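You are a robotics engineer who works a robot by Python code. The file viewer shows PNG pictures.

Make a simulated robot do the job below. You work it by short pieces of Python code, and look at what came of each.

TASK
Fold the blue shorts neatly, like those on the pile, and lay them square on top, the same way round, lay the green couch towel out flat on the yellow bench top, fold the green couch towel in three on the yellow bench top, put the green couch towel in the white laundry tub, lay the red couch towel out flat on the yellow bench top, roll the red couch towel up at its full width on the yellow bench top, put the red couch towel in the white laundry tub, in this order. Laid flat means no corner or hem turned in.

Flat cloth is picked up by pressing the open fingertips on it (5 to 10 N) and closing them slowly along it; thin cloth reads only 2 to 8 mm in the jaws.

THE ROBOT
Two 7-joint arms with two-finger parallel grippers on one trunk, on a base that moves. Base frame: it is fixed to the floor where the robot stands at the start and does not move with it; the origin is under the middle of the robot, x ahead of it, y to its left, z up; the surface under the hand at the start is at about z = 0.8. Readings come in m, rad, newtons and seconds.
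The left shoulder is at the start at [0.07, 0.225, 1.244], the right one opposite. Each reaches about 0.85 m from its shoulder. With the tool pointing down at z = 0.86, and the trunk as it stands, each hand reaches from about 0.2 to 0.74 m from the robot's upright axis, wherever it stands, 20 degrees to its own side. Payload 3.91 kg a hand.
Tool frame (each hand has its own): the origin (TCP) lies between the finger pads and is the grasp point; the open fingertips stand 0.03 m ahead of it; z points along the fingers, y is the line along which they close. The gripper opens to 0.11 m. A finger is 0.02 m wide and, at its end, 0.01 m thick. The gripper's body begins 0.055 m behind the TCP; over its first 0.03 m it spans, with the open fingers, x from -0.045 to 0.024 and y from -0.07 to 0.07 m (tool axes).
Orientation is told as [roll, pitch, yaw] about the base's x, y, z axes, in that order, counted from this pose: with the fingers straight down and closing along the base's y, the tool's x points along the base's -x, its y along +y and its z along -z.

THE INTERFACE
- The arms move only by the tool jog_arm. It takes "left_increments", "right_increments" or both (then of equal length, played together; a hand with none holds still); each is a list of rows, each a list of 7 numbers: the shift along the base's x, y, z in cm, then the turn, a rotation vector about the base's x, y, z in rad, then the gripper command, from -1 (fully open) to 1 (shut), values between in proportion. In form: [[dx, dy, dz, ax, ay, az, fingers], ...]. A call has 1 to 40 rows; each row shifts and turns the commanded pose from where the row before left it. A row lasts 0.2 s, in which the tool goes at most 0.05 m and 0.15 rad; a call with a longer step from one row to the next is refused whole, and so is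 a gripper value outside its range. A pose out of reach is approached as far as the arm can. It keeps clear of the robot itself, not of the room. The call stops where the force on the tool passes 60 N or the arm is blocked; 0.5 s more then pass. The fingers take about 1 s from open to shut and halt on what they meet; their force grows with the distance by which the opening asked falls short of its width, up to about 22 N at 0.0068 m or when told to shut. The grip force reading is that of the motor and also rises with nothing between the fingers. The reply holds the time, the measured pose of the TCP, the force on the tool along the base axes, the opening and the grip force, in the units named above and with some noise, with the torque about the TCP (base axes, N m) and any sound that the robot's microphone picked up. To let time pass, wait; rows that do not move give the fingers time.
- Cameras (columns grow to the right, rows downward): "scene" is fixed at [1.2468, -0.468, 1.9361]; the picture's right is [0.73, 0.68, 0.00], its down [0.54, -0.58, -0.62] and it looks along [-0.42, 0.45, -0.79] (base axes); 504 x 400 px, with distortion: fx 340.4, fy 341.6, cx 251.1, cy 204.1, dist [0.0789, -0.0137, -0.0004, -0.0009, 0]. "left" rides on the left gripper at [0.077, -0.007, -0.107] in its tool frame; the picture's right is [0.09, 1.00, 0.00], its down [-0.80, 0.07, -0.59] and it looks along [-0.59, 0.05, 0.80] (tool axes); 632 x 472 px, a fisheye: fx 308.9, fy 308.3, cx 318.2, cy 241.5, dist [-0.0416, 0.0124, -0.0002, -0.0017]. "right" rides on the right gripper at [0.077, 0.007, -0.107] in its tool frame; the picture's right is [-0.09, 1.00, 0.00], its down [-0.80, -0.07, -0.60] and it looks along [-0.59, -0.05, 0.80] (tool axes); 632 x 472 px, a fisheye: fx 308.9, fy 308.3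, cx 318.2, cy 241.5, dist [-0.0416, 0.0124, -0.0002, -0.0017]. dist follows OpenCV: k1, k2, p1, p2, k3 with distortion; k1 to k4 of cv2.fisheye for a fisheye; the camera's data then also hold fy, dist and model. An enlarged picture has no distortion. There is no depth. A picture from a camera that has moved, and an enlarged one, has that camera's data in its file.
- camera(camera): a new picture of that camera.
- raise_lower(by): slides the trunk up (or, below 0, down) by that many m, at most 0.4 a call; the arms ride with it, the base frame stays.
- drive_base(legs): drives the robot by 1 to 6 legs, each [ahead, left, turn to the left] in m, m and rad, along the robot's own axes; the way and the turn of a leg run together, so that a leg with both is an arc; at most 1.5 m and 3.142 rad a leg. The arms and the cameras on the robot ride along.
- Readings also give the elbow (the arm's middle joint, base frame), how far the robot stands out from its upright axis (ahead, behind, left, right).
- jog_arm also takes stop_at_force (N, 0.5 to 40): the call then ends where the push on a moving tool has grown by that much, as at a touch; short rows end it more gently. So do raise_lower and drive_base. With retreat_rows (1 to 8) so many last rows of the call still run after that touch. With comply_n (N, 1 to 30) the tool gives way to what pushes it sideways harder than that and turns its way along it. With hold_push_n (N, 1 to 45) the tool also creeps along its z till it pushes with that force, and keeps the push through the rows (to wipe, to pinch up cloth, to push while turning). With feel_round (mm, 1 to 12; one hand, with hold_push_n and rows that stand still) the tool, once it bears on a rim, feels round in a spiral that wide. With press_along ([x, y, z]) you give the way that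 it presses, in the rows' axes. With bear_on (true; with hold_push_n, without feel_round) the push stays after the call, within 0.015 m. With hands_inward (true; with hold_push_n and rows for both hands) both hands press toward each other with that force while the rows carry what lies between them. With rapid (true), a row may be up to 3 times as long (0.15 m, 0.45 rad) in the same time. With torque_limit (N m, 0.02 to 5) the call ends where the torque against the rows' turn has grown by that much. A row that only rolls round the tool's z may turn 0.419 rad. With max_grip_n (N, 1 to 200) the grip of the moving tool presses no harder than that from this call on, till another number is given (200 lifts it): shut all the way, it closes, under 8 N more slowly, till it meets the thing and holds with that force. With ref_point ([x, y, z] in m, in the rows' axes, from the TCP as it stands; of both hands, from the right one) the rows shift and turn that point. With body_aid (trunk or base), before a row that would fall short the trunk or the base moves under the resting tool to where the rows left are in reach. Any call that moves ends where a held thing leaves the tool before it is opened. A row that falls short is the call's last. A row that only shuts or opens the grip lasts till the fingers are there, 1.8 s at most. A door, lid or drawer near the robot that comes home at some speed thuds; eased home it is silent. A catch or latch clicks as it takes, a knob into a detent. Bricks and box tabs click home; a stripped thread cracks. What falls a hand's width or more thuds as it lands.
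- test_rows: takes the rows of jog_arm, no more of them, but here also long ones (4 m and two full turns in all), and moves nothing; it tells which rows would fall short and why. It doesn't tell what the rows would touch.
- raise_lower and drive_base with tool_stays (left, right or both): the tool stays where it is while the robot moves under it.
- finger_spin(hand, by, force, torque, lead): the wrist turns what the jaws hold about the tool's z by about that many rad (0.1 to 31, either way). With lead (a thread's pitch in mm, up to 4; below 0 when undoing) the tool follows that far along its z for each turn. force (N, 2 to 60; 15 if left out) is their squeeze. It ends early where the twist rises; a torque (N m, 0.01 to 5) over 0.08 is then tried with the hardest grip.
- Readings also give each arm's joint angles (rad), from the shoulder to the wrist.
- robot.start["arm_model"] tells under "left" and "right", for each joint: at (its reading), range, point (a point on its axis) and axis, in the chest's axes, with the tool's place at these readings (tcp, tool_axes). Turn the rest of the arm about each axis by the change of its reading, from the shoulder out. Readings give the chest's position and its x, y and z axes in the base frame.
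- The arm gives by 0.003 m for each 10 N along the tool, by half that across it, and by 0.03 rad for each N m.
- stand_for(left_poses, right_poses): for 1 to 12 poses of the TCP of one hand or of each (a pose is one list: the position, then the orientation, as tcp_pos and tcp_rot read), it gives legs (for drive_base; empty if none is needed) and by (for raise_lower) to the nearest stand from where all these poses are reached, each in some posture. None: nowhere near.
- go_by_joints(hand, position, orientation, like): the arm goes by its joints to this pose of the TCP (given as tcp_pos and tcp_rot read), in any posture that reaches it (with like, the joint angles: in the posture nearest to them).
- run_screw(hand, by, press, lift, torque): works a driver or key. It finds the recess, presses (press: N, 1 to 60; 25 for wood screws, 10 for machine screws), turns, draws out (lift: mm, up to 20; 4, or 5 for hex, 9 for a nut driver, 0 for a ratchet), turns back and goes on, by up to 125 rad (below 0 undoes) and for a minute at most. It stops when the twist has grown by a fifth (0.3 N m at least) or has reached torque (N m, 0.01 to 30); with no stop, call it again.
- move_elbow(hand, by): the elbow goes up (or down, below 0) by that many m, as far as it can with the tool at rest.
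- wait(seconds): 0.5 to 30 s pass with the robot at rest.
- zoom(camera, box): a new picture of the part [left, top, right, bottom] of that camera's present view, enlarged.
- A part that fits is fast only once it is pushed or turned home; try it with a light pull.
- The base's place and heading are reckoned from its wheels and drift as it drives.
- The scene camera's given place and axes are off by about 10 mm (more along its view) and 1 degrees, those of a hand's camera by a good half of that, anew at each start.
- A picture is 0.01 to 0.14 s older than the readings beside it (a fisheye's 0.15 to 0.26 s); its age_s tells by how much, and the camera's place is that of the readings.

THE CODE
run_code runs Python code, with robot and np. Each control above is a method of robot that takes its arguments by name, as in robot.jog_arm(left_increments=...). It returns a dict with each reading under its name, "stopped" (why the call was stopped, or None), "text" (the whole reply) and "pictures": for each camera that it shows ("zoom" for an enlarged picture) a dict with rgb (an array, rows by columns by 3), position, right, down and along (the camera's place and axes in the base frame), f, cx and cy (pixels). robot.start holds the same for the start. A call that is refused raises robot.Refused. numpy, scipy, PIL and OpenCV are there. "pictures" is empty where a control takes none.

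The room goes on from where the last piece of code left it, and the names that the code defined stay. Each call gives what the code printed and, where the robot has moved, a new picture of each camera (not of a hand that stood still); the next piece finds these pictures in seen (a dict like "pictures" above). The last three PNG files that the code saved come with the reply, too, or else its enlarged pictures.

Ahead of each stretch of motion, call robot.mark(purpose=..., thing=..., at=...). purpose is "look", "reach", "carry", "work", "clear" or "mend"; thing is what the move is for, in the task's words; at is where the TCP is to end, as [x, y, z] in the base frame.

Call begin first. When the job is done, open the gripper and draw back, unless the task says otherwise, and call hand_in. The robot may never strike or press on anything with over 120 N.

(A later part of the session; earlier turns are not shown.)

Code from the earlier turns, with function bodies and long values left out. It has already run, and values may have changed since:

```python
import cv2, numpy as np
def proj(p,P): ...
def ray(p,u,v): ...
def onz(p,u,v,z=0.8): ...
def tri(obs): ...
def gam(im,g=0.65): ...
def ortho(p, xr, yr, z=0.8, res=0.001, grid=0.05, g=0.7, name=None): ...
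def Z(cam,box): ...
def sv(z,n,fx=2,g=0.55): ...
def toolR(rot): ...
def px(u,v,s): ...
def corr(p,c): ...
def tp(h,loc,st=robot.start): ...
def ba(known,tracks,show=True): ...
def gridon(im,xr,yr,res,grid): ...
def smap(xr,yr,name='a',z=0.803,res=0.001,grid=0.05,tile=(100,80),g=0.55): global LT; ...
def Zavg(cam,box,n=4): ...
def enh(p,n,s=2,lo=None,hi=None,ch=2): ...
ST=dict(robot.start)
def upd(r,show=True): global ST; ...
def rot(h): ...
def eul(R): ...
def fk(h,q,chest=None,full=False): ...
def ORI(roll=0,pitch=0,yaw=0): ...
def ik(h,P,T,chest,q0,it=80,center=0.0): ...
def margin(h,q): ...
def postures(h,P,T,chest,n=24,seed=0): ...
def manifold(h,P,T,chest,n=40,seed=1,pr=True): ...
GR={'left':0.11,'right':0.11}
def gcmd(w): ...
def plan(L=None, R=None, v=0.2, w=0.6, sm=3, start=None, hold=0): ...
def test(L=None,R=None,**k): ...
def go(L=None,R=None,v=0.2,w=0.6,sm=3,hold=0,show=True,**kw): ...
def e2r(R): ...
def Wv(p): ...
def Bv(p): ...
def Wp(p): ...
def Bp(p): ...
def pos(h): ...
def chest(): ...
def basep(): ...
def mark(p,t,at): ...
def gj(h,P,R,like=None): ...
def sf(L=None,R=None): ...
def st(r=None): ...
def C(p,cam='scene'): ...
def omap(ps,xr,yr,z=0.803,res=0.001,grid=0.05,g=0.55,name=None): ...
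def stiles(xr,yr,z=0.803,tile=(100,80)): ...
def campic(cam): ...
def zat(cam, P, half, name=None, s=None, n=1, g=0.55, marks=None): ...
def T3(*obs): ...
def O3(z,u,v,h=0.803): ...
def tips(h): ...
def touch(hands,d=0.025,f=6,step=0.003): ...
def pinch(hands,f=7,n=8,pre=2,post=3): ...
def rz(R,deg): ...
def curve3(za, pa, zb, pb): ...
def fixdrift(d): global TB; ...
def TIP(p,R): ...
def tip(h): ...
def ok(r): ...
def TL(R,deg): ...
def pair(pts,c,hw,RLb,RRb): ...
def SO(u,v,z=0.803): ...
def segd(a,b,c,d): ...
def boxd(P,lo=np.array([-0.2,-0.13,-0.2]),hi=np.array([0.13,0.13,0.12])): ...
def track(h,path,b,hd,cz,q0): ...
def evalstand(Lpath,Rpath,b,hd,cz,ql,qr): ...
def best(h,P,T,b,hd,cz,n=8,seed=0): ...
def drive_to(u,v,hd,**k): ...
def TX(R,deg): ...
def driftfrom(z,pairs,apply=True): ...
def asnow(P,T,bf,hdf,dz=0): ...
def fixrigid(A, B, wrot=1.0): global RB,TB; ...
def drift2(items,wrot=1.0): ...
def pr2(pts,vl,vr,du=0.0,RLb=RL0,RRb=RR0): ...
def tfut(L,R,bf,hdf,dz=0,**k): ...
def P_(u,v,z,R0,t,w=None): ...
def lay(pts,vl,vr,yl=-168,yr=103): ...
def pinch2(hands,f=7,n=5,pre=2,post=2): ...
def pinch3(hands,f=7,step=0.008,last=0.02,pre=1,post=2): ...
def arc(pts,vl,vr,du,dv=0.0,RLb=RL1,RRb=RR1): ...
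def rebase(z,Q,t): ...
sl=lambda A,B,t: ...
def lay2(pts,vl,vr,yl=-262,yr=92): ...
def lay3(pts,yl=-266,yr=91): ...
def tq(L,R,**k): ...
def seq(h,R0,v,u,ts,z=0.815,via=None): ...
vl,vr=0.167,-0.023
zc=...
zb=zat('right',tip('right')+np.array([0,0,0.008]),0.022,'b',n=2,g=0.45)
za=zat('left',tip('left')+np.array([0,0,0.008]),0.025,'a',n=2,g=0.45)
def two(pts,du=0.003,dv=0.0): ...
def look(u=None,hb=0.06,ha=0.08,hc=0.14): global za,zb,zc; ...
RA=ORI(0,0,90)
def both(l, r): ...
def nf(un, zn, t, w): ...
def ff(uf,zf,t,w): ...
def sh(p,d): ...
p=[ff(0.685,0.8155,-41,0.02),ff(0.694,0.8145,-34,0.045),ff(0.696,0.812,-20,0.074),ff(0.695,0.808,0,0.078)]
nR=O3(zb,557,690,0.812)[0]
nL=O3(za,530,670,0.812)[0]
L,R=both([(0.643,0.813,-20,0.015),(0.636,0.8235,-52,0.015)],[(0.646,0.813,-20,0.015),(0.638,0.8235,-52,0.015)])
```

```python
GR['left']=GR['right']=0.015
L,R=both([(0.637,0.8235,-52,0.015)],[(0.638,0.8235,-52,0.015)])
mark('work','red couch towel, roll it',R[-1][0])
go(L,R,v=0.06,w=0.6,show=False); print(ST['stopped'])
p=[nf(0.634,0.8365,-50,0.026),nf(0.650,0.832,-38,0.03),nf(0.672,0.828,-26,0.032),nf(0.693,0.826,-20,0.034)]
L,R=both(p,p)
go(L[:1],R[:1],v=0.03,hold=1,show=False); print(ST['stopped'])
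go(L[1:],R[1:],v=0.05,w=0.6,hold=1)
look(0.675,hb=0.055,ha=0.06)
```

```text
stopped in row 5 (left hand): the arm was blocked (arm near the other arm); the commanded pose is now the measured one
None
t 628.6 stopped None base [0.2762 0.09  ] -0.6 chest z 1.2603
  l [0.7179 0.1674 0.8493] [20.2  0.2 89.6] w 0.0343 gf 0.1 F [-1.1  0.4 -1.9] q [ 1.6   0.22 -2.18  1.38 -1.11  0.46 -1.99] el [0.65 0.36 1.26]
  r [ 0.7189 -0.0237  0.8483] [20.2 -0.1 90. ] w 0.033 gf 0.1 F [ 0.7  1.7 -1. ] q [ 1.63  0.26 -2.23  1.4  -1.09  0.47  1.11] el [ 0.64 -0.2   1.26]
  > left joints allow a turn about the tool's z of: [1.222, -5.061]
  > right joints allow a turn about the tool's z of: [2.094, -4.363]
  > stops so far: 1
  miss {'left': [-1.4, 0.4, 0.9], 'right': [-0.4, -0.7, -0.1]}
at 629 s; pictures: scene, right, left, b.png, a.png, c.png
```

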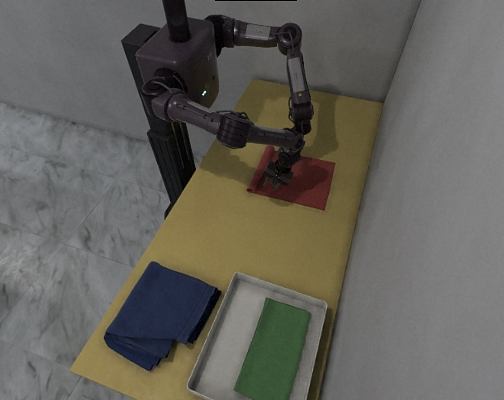

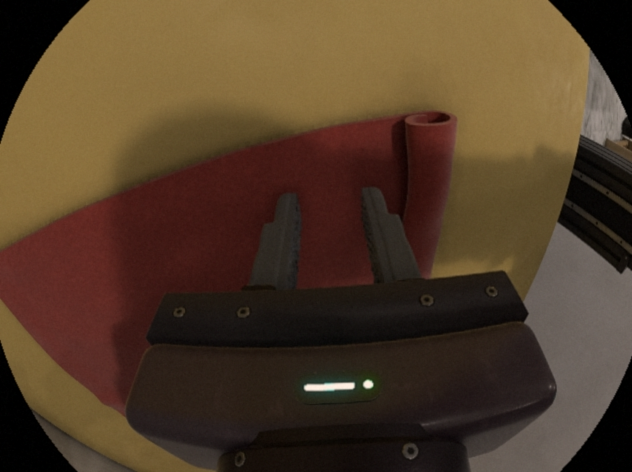

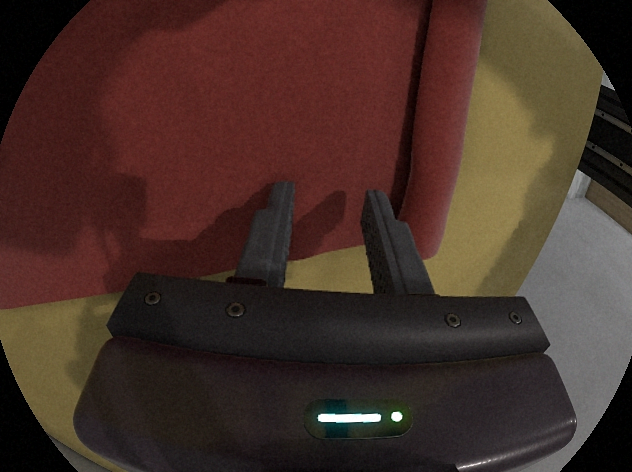

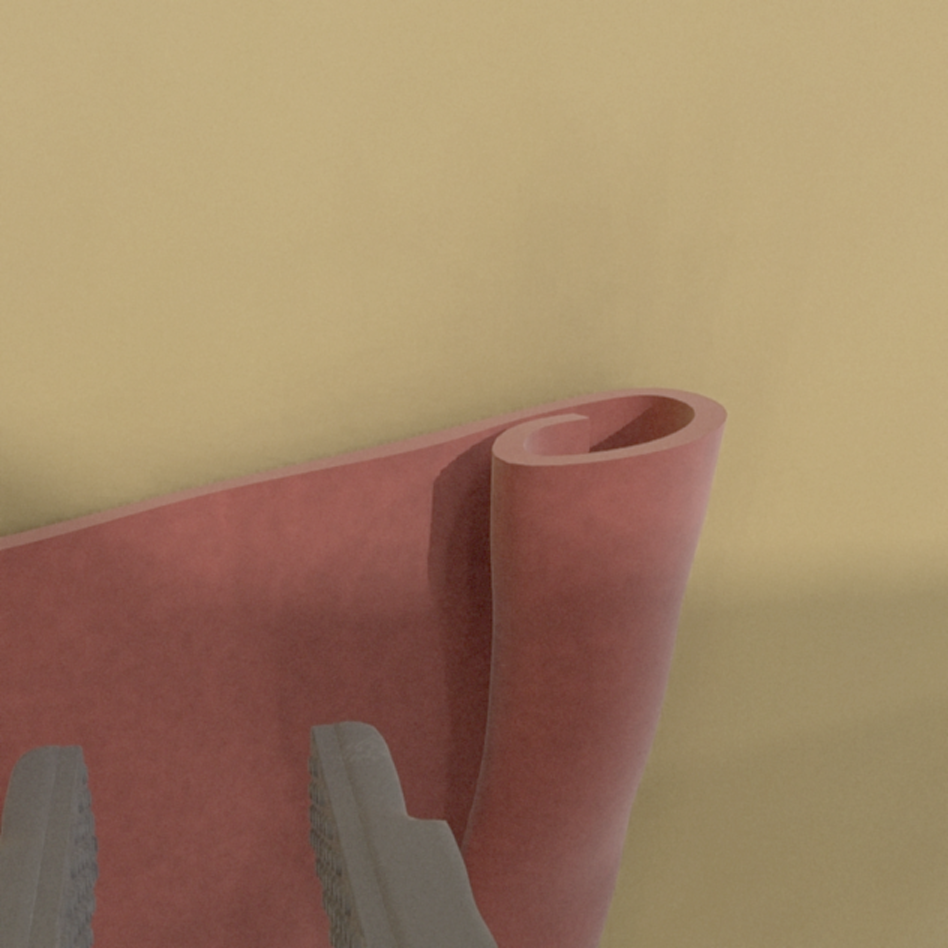

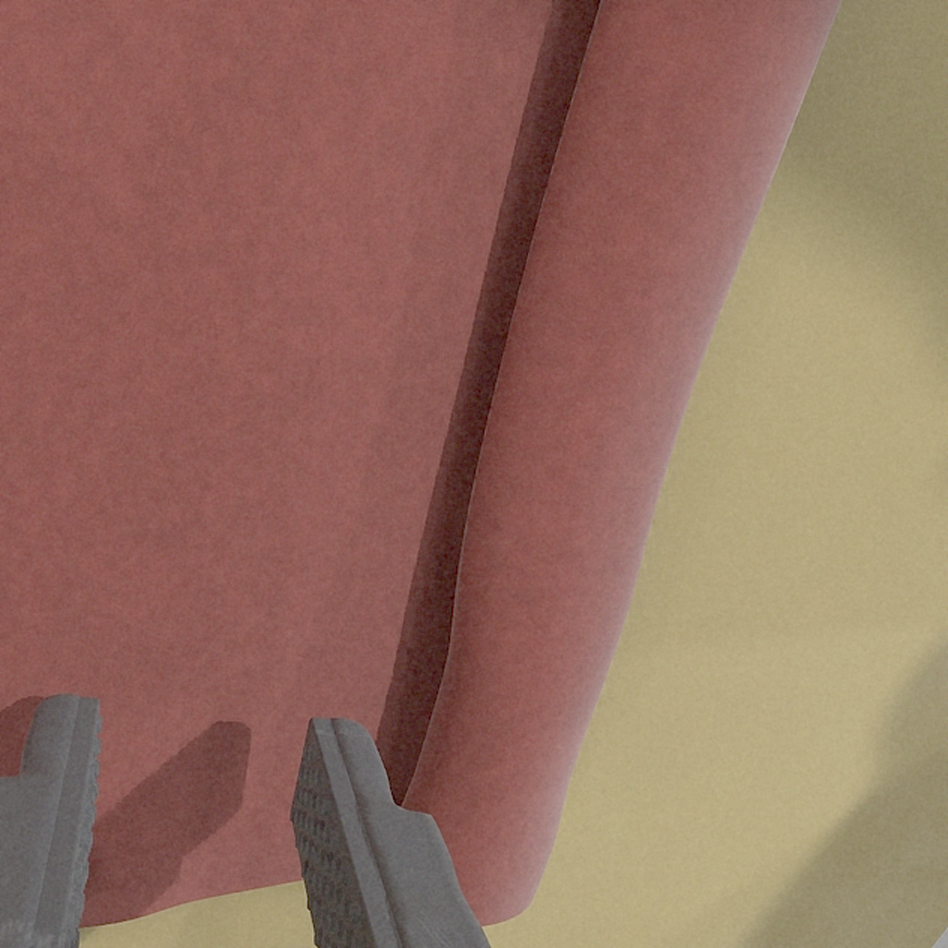

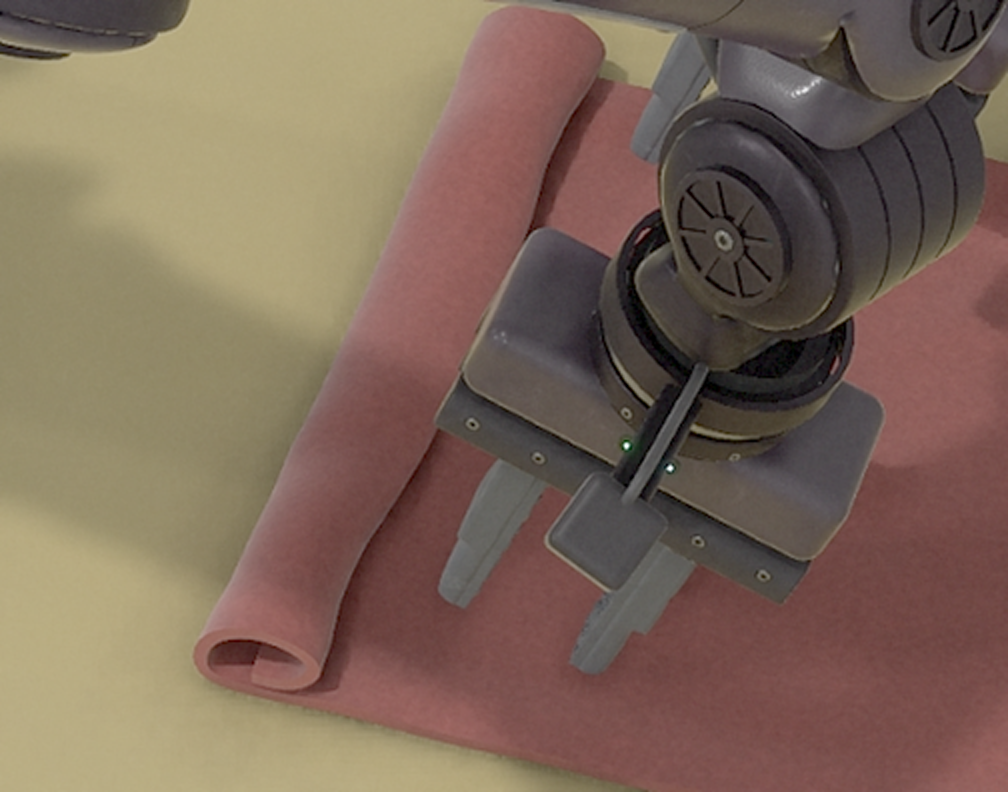

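```python
print(ST['text'][:100] if 'text' in ST else '')
print('R nose',[O3(zb,*p,0.818).round(4).tolist()[:2] for p in [(727,415),(690,570),(655,730),(625,850)]])
print('R front',[O3(zb,*p,0.818).round(4).tolist()[:2] for p in [(493,455),(492,600),(488,740),(468,840)]])
print('L nose',[O3(za,*p,0.818).round(4).tolist()[:2] for p in [(530,905),(575,770),(610,670),(665,470),(740,250)]])
print('L front',[O3(za,*p,0.818).round(4).tolist()[:2] for p in [(405,800),(450,650),(475,480),(540,210)]])
T3((zb,727,415),(zc,195,657));T3((zb,493,452),(zc,321,672));T3((zb,600,462),(zc,262,637));T3((zb,585,415),(zc,252,680))
smap((0.55,1.0),(-0.13,0.27),'c',z=0.815,res=0.0006)
```

```text
time_s: 628.6
left_tcp_pos: [0.5915, 0.4499, 0.8493]
left_tcp_rot: [0.353, 0.003, 2.0]
left_contact_
R nose [[0.6186, -0.0627], [0.6198, -0.0393], [0.6206, -0.0105], [0.6223, 0.0147]]
R front [[0.6596, -0.0642], [0.6576, -0.0426], [0.6559, -0.0181], [0.6582, 0.0011]]
L nose [[0.6102, 0.2207], [0.6134, 0.182], [0.615, 0.1583], [0.621, 0.1202], [0.623, 0.0884]]
L front [[0.657, 0.1839], [0.6564, 0.1514], [0.661, 0.1219], [0.6623, 0.0866]]
[ 0.6193 -0.0651  0.8145] miss mm [4.1 4.1]
[ 0.6593 -0.0645  0.8173] miss mm [0.2 0.2]
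[ 0.6391 -0.0587  0.8169] miss mm [0.9 0.9]
[ 0.6373 -0.0649  0.8071] miss mm [1.6 1.6]
at 629 s; pictures: c.png
```

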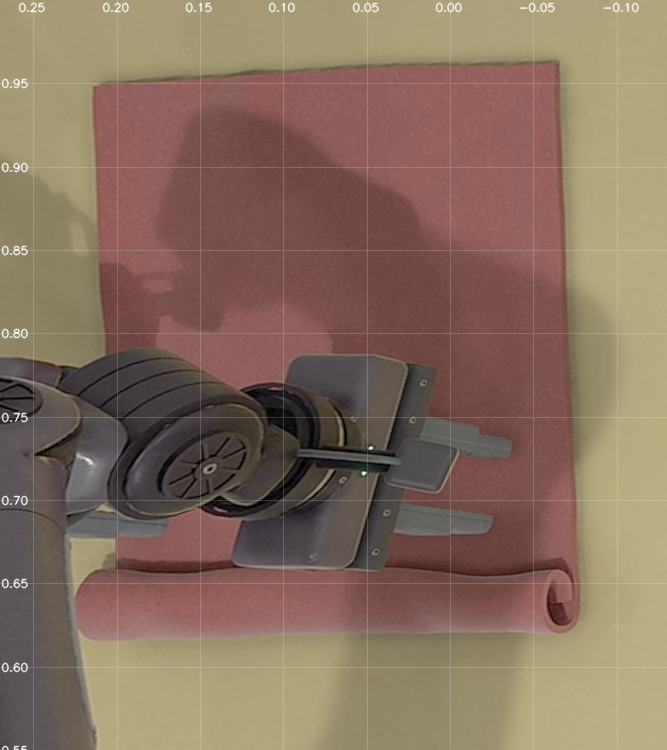

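```python
def pinch_path(n,zf=0.8145,w=0.026,ztop=0.842):
    t=np.degrees(np.arcsin((zf-0.8072)/w)); a=np.radians(t); uf=n-0.004+w*np.cos(a)
    app=[ff(uf,ztop+0.004,t-4,w),ff(uf,zf,t,w)]
    cl=[ff(uf,zf,t*0.45,w*0.65),ff(uf-0.001,zf+0.0005,-5,0.006)[:3]+(0,)]
    return app,cl
nL,nR=0.6145,0.6203
aL,cL=pinch_path(nL); aR,cR=pinch_path(nR)
up=[(0.69,0.842,-10,0.03)]
L,R=both(up+aL,up+aR); L1,R1=both(cL,cR)
r=test(L+L1,R+R1)
if ok(r):
    mark('reach','red couch towel, back of the roll',R[-1][0])
    go(L,R,v=0.09,w=0.6,show=False); print(ST['stopped'],ST['left_contact_force'],ST['right_contact_force'])
    z0b=zat('right',[0.635,-0.05,0.818],0.05,'d',n=1)
    mark('work','red couch towel, roll it',R1[-1][0])
    go(L1,R1,v=0.02,w=0.35,sm=1,hold=3)
    print(tip('left'),tip('right'))
    look(0.64,hb=0.05,ha=0.06)
```

```text
11 rows: every row is in reach
None [0.4, 1.2, 0.3] [-0.1, -0.7, 1.7]
t 633.7 stopped None base [0.2762 0.09  ] -0.6 chest z 1.2549
  l [0.6342 0.1664 0.8452] [ 5.1  0.  90.1] w 0.0039 gf 20.1 F [-0.9 -0.1 -1. ] q [ 1.64  0.39 -2.16  1.92 -1.02 -0.04 -1.65] el [0.64 0.41 1.26]
  r [ 0.6401 -0.0222  0.845 ] [ 4.9  0.1 90.1] w 0.0044 gf 21.7 F [-0.8  0.5  0.9] q [ 1.62  0.48 -2.14  1.93 -1.05 -0.06  1.38] el [ 0.62 -0.26  1.26]
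  > left_mean force: [-1.07, -0.42, -0.96]
  > right_mean force: [-0.91, 0.62, 0.56]
  > left joints allow a turn about the tool's z of: [1.571, -4.712]
  > right joints allow a turn about the tool's z of: [1.745, -4.538]
  > stops so far: 1
  miss {'left': [0.1, -0.6, 0.1], 'right': [0.3, 0.8, -0.1]}
[0.6315 0.1664 0.8153] [ 0.6376 -0.0223  0.8151]
at 634 s; pictures: scene, right, left, b.png, a.png, c.png
```

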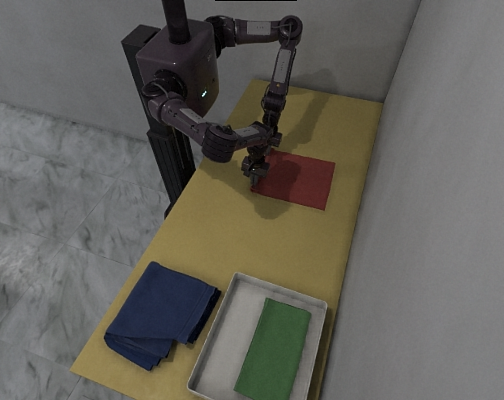

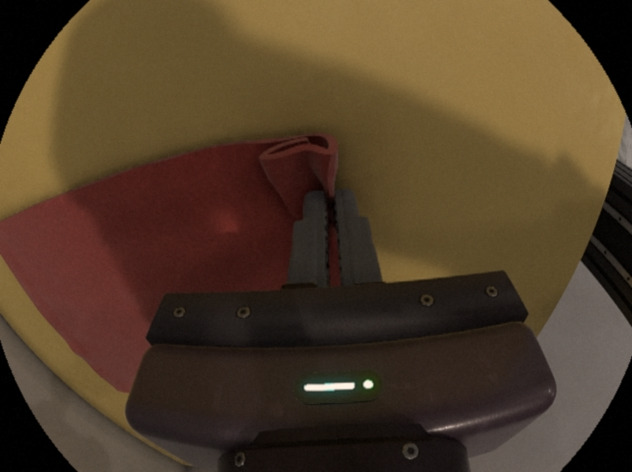

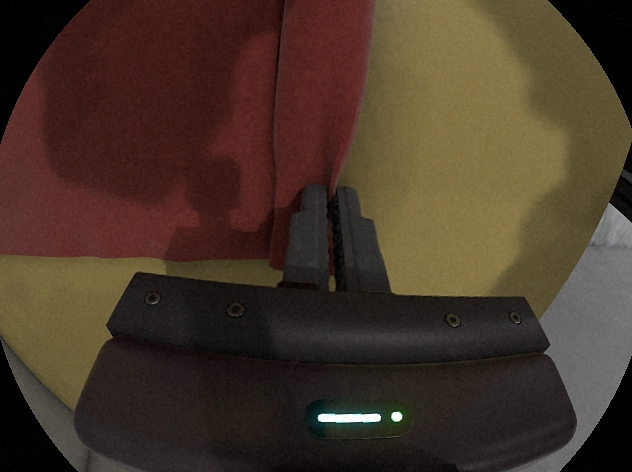

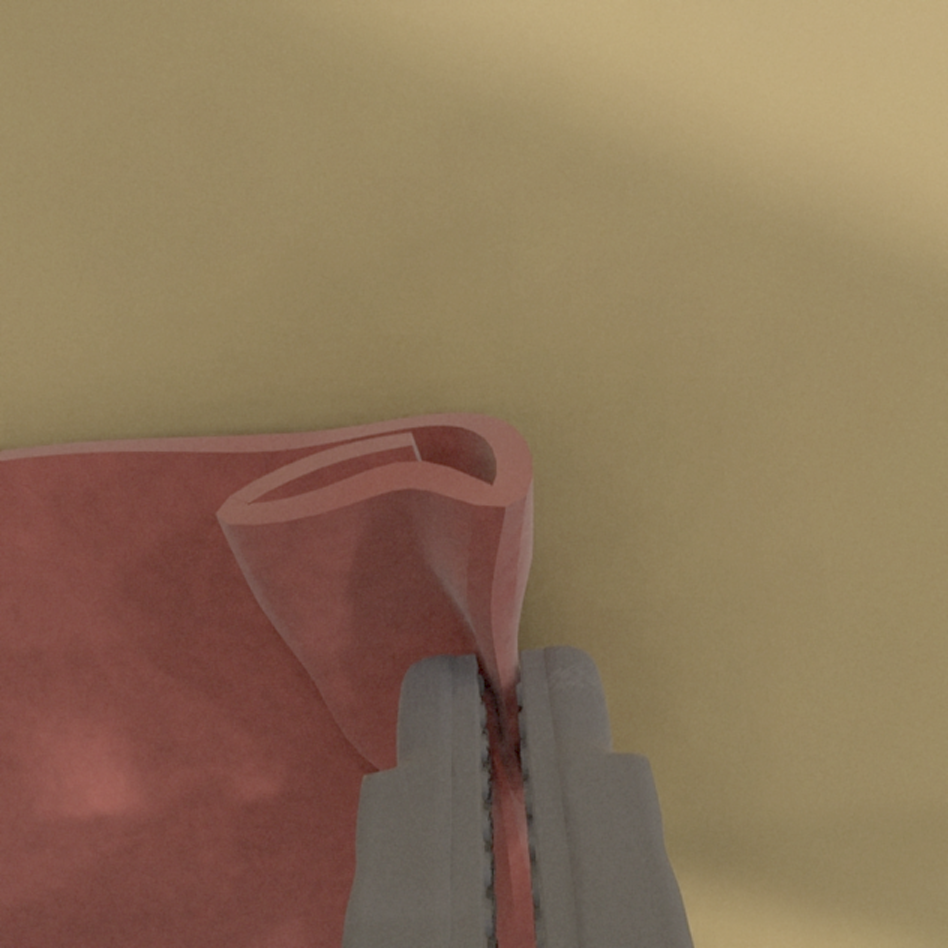

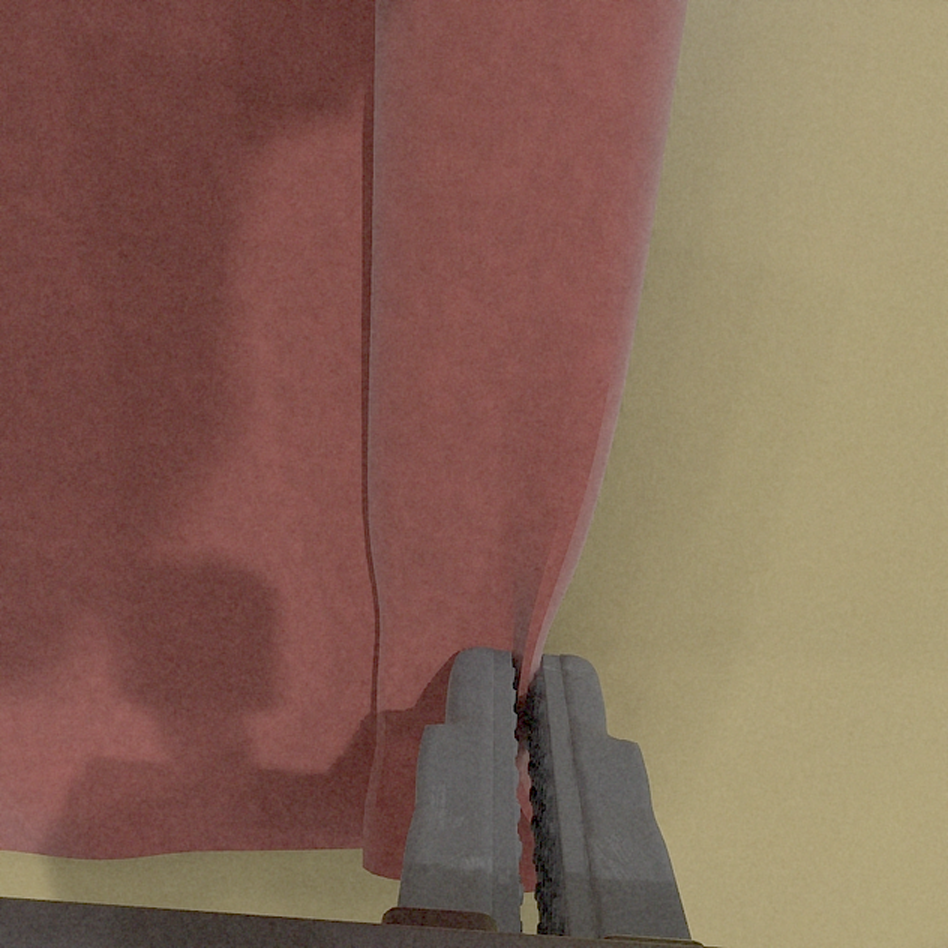

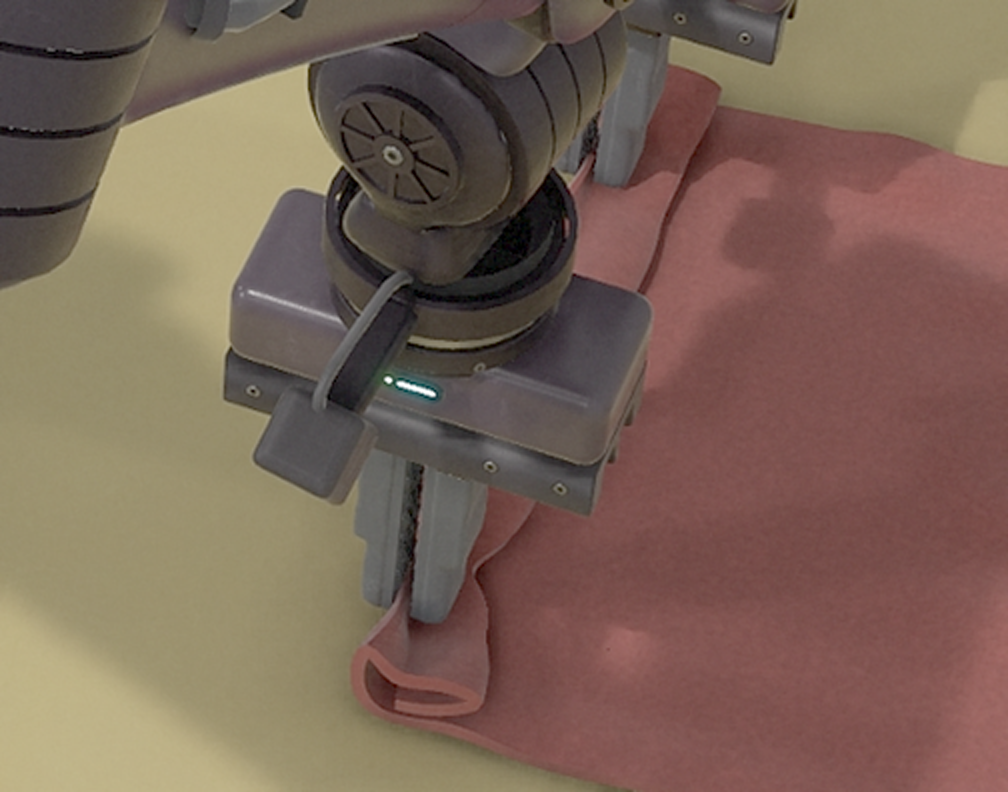

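```python
def flip_path(u0,du,ztop,zl,tl=-38,draw=0.0):
    p=[(u0+0.16*du-0.5*draw,0.815+(ztop-0.815)*0.68,-12,0),(u0+0.48*du-0.8*draw,ztop,-24,0),(u0+0.80*du-draw,zl+(ztop-zl)*0.7,(tl-24)/2-2,0),(u0+du-draw,zl,tl,0)]
    return p
L,R=both(flip_path(0.6315,0.052,0.841,0.823),flip_path(0.6376,0.053,0.841,0.823))
r=test(L,R,v=0.06)
if ok(r):
    mark('work','red couch towel, roll it',R[-1][0])
    go(L,R,v=0.06,w=0.6,sm=1,hold=1)
    print(tip('left'),tip('right'))
    look(0.675,hb=0.05,ha=0.06)
```

```text
10 rows: every row is in reach
t 636.4 stopped None base [0.2762 0.09  ] -0.6 chest z 1.2534
  l [0.7024 0.1666 0.8469] [37.7  0.  89.8] w 0.0039 gf 19.4 F [-1.1  0.4 -0.9] q [ 1.55  0.04 -2.31  1.07 -1.27  0.88 -2.2 ] el [0.65 0.31 1.23]
  r [ 0.7095 -0.0232  0.8462] [38.1 -0.2 89.9] w 0.0042 gf 21.8 F [-0.2 -0.5  0. ] q [ 1.53  0.05 -2.33  1.02 -1.33  0.89  0.81] el [ 0.65 -0.14  1.23]
  > left joints allow a turn about the tool's z of: [1.047, -5.236]
  > right joints allow a turn about the tool's z of: [2.269, -4.014]
  > stops so far: 1
  miss {'left': [0.5, -0.4, 0.3], 'right': [0.4, -0.2, -0.4]}
[0.6841 0.1667 0.8232] [ 0.691  -0.0231  0.8226]
at 636 s; pictures: scene, right, left, b.png, a.png, c.png
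```

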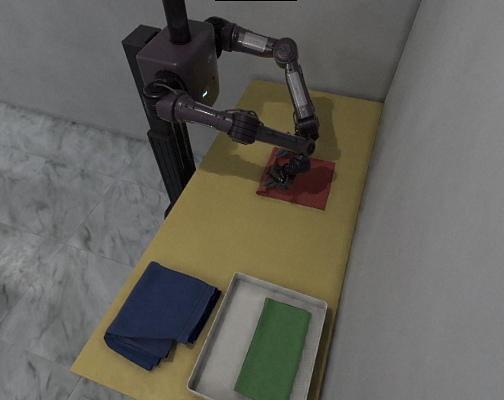

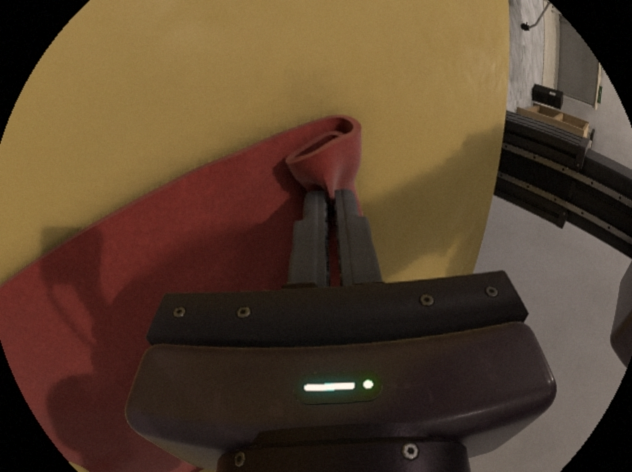

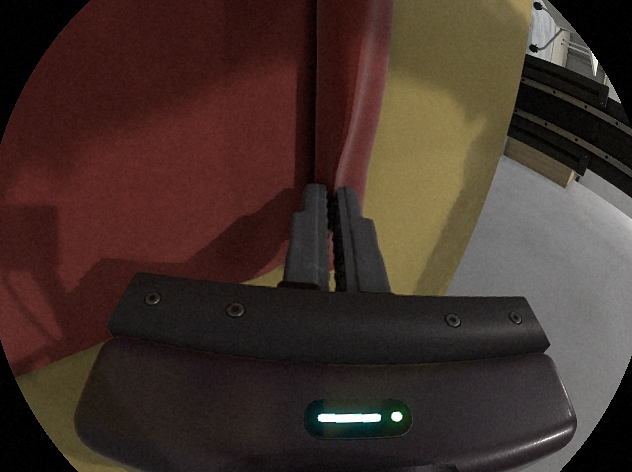

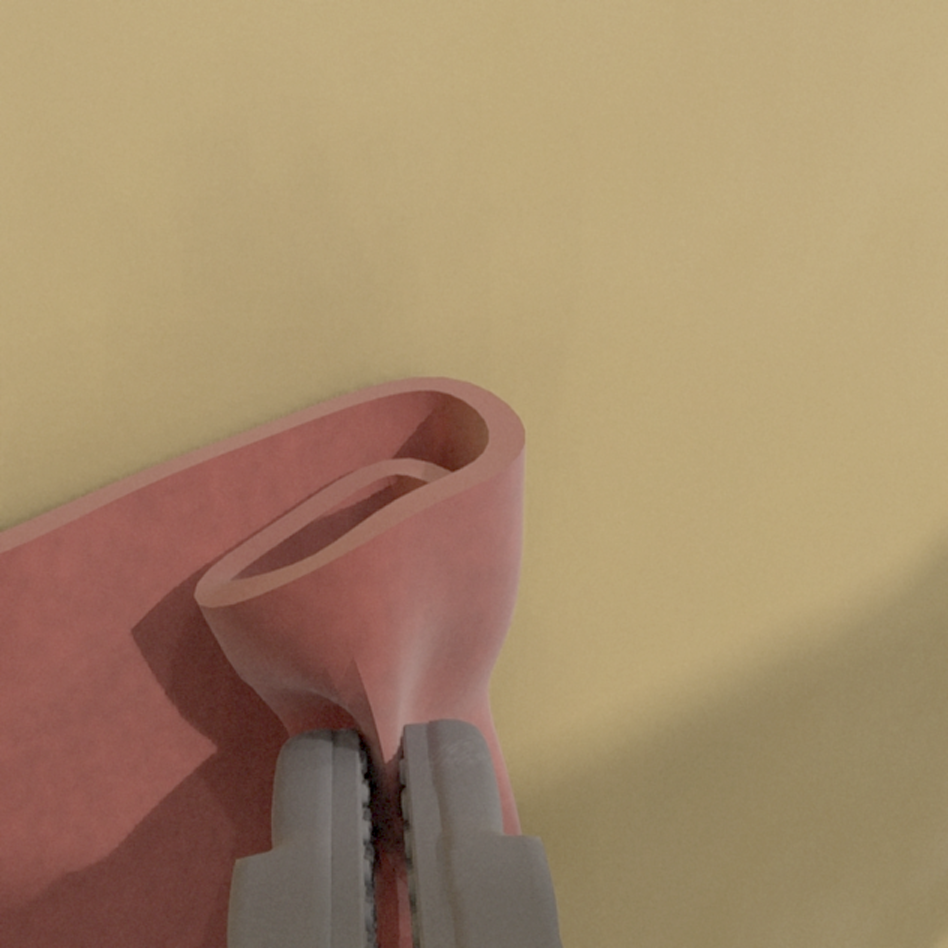

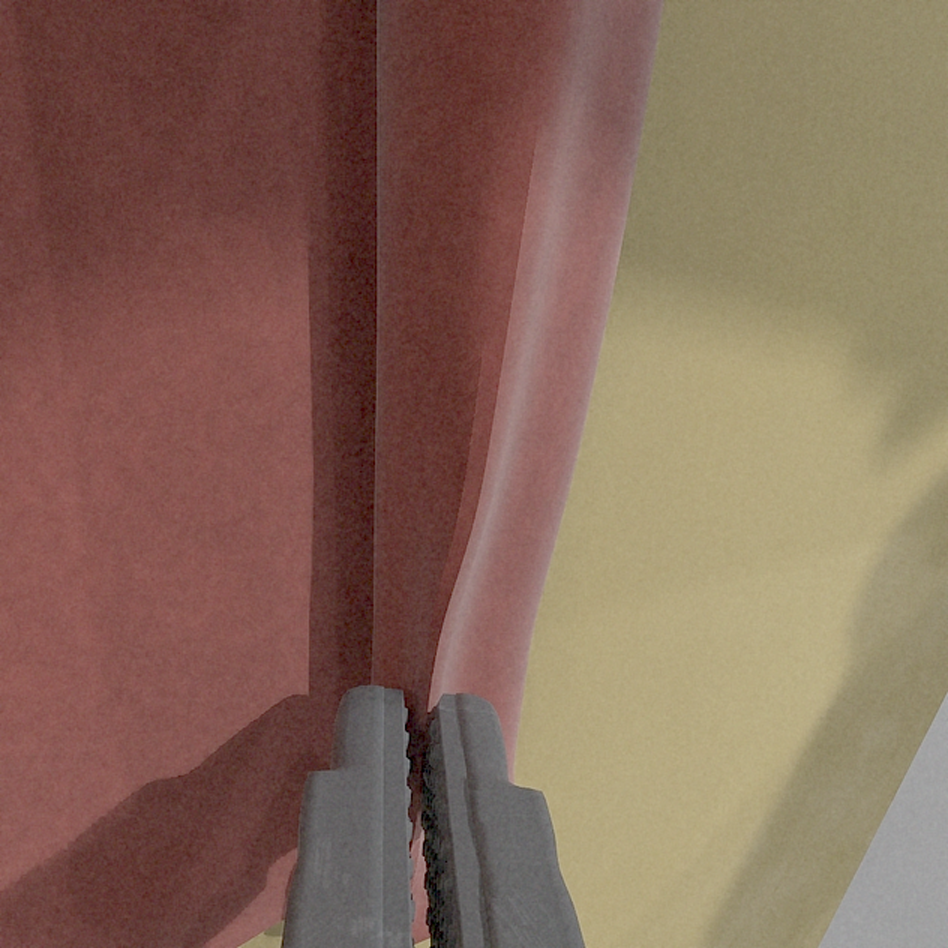

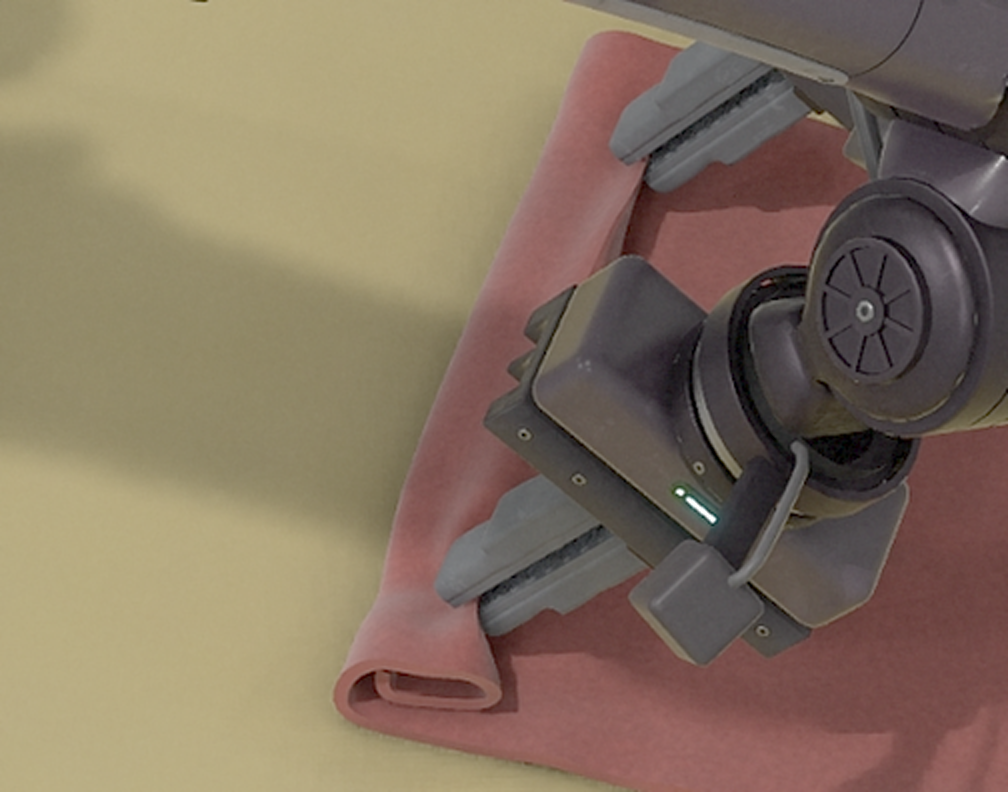

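```python
def sil(z,p,r=0.011,zc_=0.815):
    # back edge of a roll seen as a silhouette: centre height zc_, radius r
    P=O3(z,*p,zc_); d=P-z['position']; k=np.hypot(d[0],d[2])/abs(d[2]); return round(P[0]+r*k-r,4),round(P[1],3)
print('L back',[sil(za,p) for p in [(515,780),(535,620),(580,430),(625,220),(660,10)]])
print('R back',[sil(zb,p) for p in [(524,435),(520,580),(490,700),(518,830)]])
T3((zb,198,595),(zc,500,690));T3((zb,400,462),(zc,381,695));T3((zb,500,400),(zc,336,697))
smap((0.58,1.0),(-0.13,0.27),'c',z=0.815,res=0.0006)
```

```text
L back [(np.float64(0.6496), np.float64(0.19)), (np.float64(0.6531), np.float64(0.153)), (np.float64(0.6513), np.float64(0.12)), (np.float64(0.6508), np.float64(0.091)), (np.float64(0.6523), np.float64(0.068))]
R back [(np.float64(0.6628), np.float64(-0.059)), (np.float64(0.6637), np.float64(-0.041)), (np.float64(0.6694), np.float64(-0.025)), (np.float64(0.6646), np.float64(-0.001))]
[ 0.7123 -0.0568  0.8208] miss mm [0.4 0.4]
[ 0.6766 -0.0608  0.8108] miss mm [1.2 1.2]
[ 0.6645 -0.0669  0.8145] miss mm [2.7 2.7]
at 636 s; pictures: c.png
```

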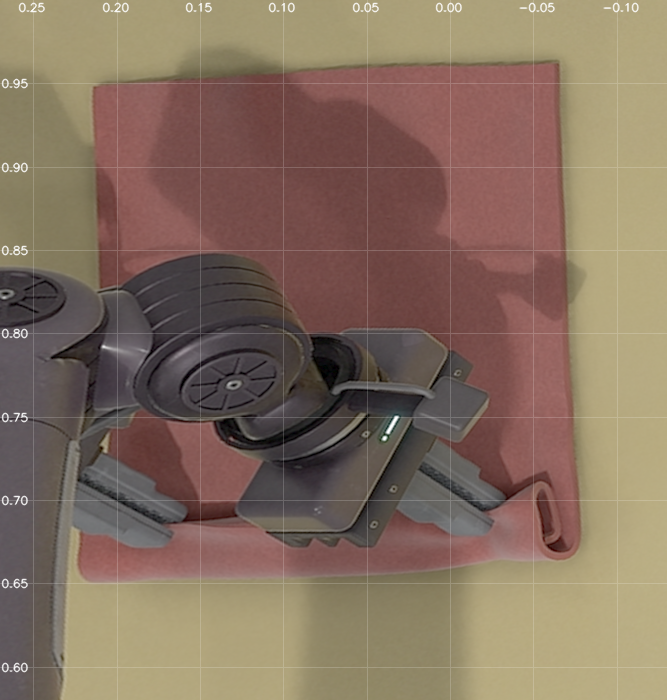

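```python
def one(h,p):
    v=vl if h=='left' else vr
    return [(TIP([u,v,z],TL(RA,t)),TL(RA,t),w) for u,z,t,w in p]
p=[ff(0.6885,0.8185,-36,0.016),(0.692,0.836,-24,0.024),(0.680,0.848,-4,0.026),(0.660,0.843,12,0.026)]
L=one('left',p)
mark('reach','red couch towel, back of the roll',L[-1][0])
go(L[:1],v=0.03,hold=1,show=False)
go(L[1:],v=0.08,w=0.6,sm=1,hold=1)
look(0.67,hb=0.05,ha=0.07)
```

```text
t 640.2 stopped None base [0.2762 0.09  ] -0.6 chest z 1.2533
  l [0.6532 0.1673 0.8725] [-12.1   0.3  89.9] w 0.0268 gf 0.2 F [ 0.3  0.4 -0.7] q [ 1.7   0.4  -2.16  2.09 -1.04 -0.36 -1.52] el [0.63 0.41 1.28]
  r [ 0.7092 -0.023   0.8462] [38.1 -0.1 89.9] w 0.0042 gf 22.0 F [0.2 1.2 0.3] q [ 1.53  0.05 -2.33  1.01 -1.34  0.89  0.81] el [ 0.65 -0.14  1.23]
  > left joints allow a turn about the tool's z of: [1.571, -4.712]
  > stops so far: 1
  miss {'left': [-0.6, 0.3, 0.2]}
at 640 s; pictures: scene, left, b.png, a.png, c.png
```

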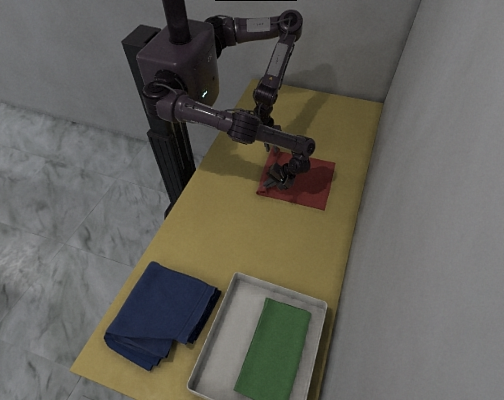

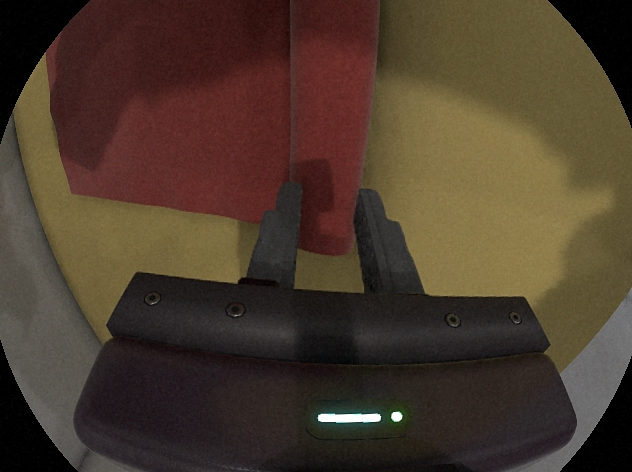

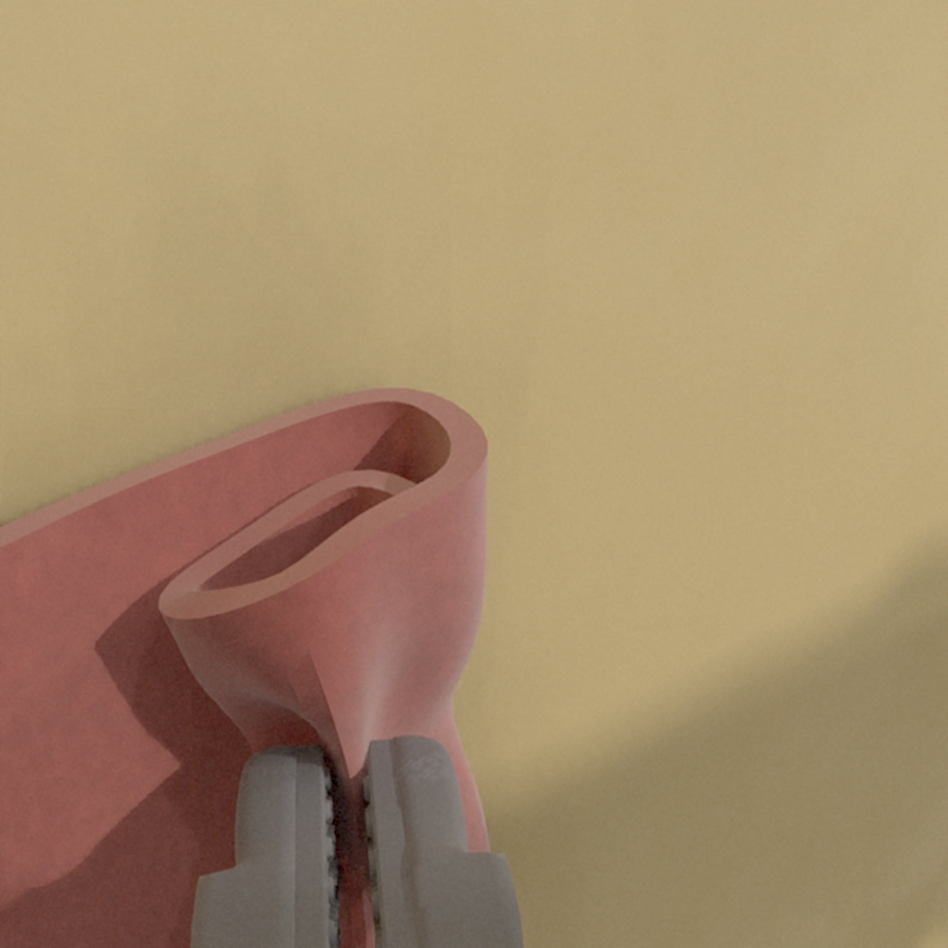

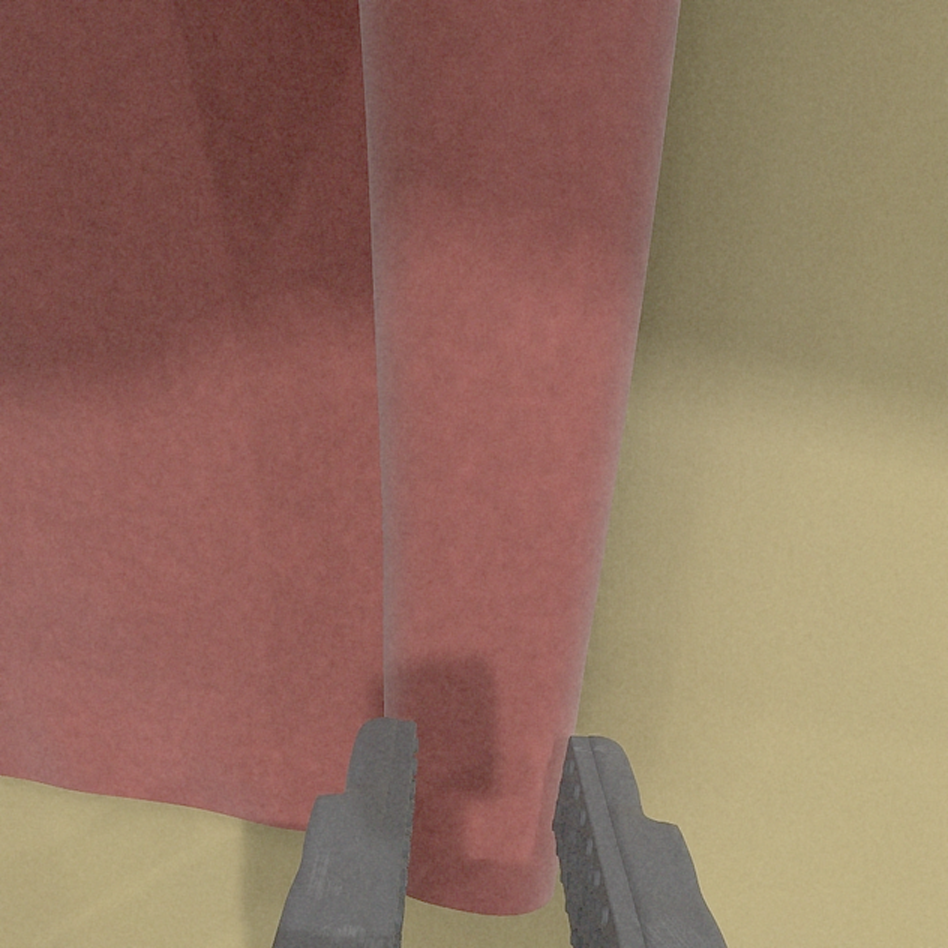

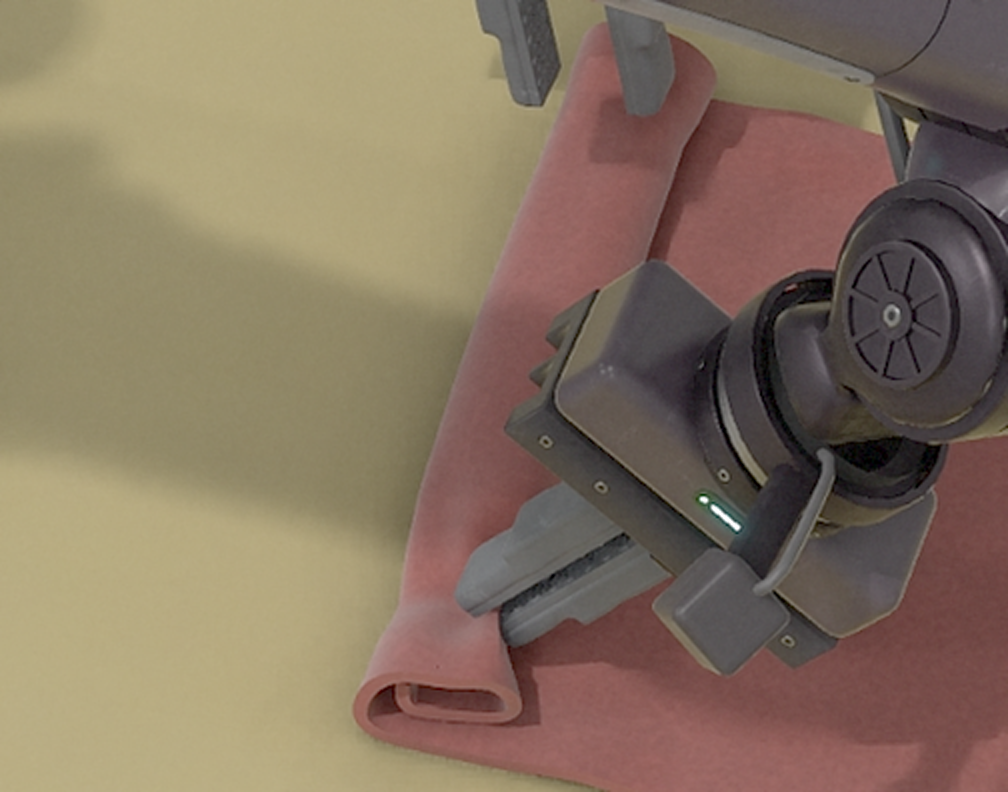

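```python
print('L back',[O3(za,*p,0.818).round(4).tolist()[:2] for p in [(553,890),(580,720),(605,530),(640,300),(680,10)]])
print('L front',[O3(za,*p,0.818).round(4).tolist()[:2] for p in [(386,710),(384,530),(373,300),(360,10)]])
nL=O3(za,582,705,0.818)[0]
aL,cL=pinch_path(nL,zf=0.8155)
L=one('left',aL); L1=one('left',cL)
mark('reach','red couch towel, back of the roll',L[-1][0])
go(L,v=0.07,w=0.6,sm=1,show=False); print(ST['stopped'],ST['left_contact_force'])
go(L1,v=0.02,w=0.35,sm=1,hold=3,show=False); print(ST['stopped'],ST['left_grip_width'],ST['left_finger_force'])
if ST['left_grip_width']>0.003:
    p=[ff(0.6955,0.8185,-36,0.016),(0.699,0.836,-24,0.024),(0.688,0.848,-4,0.026),(0.668,0.843,12,0.026)]
    R=one('right',p)
    mark('reach','red couch towel, back of the roll',R[-1][0])
    go(R=R[:1],v=0.03,hold=1,show=False)
    go(R=R[1:],v=0.08,w=0.6,sm=1,hold=1)
look(0.67,hb=0.055,ha=0.06)
```

```text
L back [[0.6421, 0.2074], [0.6435, 0.1631], [0.6456, 0.1257], [0.6468, 0.0914], [0.6485, 0.0594]]
L front [[0.6855, 0.1686], [0.6874, 0.1315], [0.6907, 0.0954], [0.6936, 0.0616]]
None [0.4, 0.2, 0.4]
None 0.0081 9.1
t 646.9 stopped None base [0.2762 0.09  ] -0.6 chest z 1.2523
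  l [0.6637 0.1669 0.8468] [ 4.8  0.1 90. ] w 0.0081 gf 8.7 F [-0.3  0.6 -2.4] q [ 1.65  0.38 -2.15  1.84 -1.03  0.01 -1.71] el [0.64 0.41 1.26]
  r [ 0.6618 -0.0227  0.8722] [-11.9   0.1  89.9] w 0.0242 gf 0.1 F [ 0.5 -0.8 -0.8] q [ 1.72  0.5  -2.18  2.1  -1.02 -0.36  1.51] el [ 0.61 -0.27  1.28]
  > right joints allow a turn about the tool's z of: [1.571, -4.712]
  > stops so far: 1
  miss {'right': [-0.0, 0.3, -0.1]}
at 647 s; pictures: scene, right, left, b.png, a.png, c.png
```

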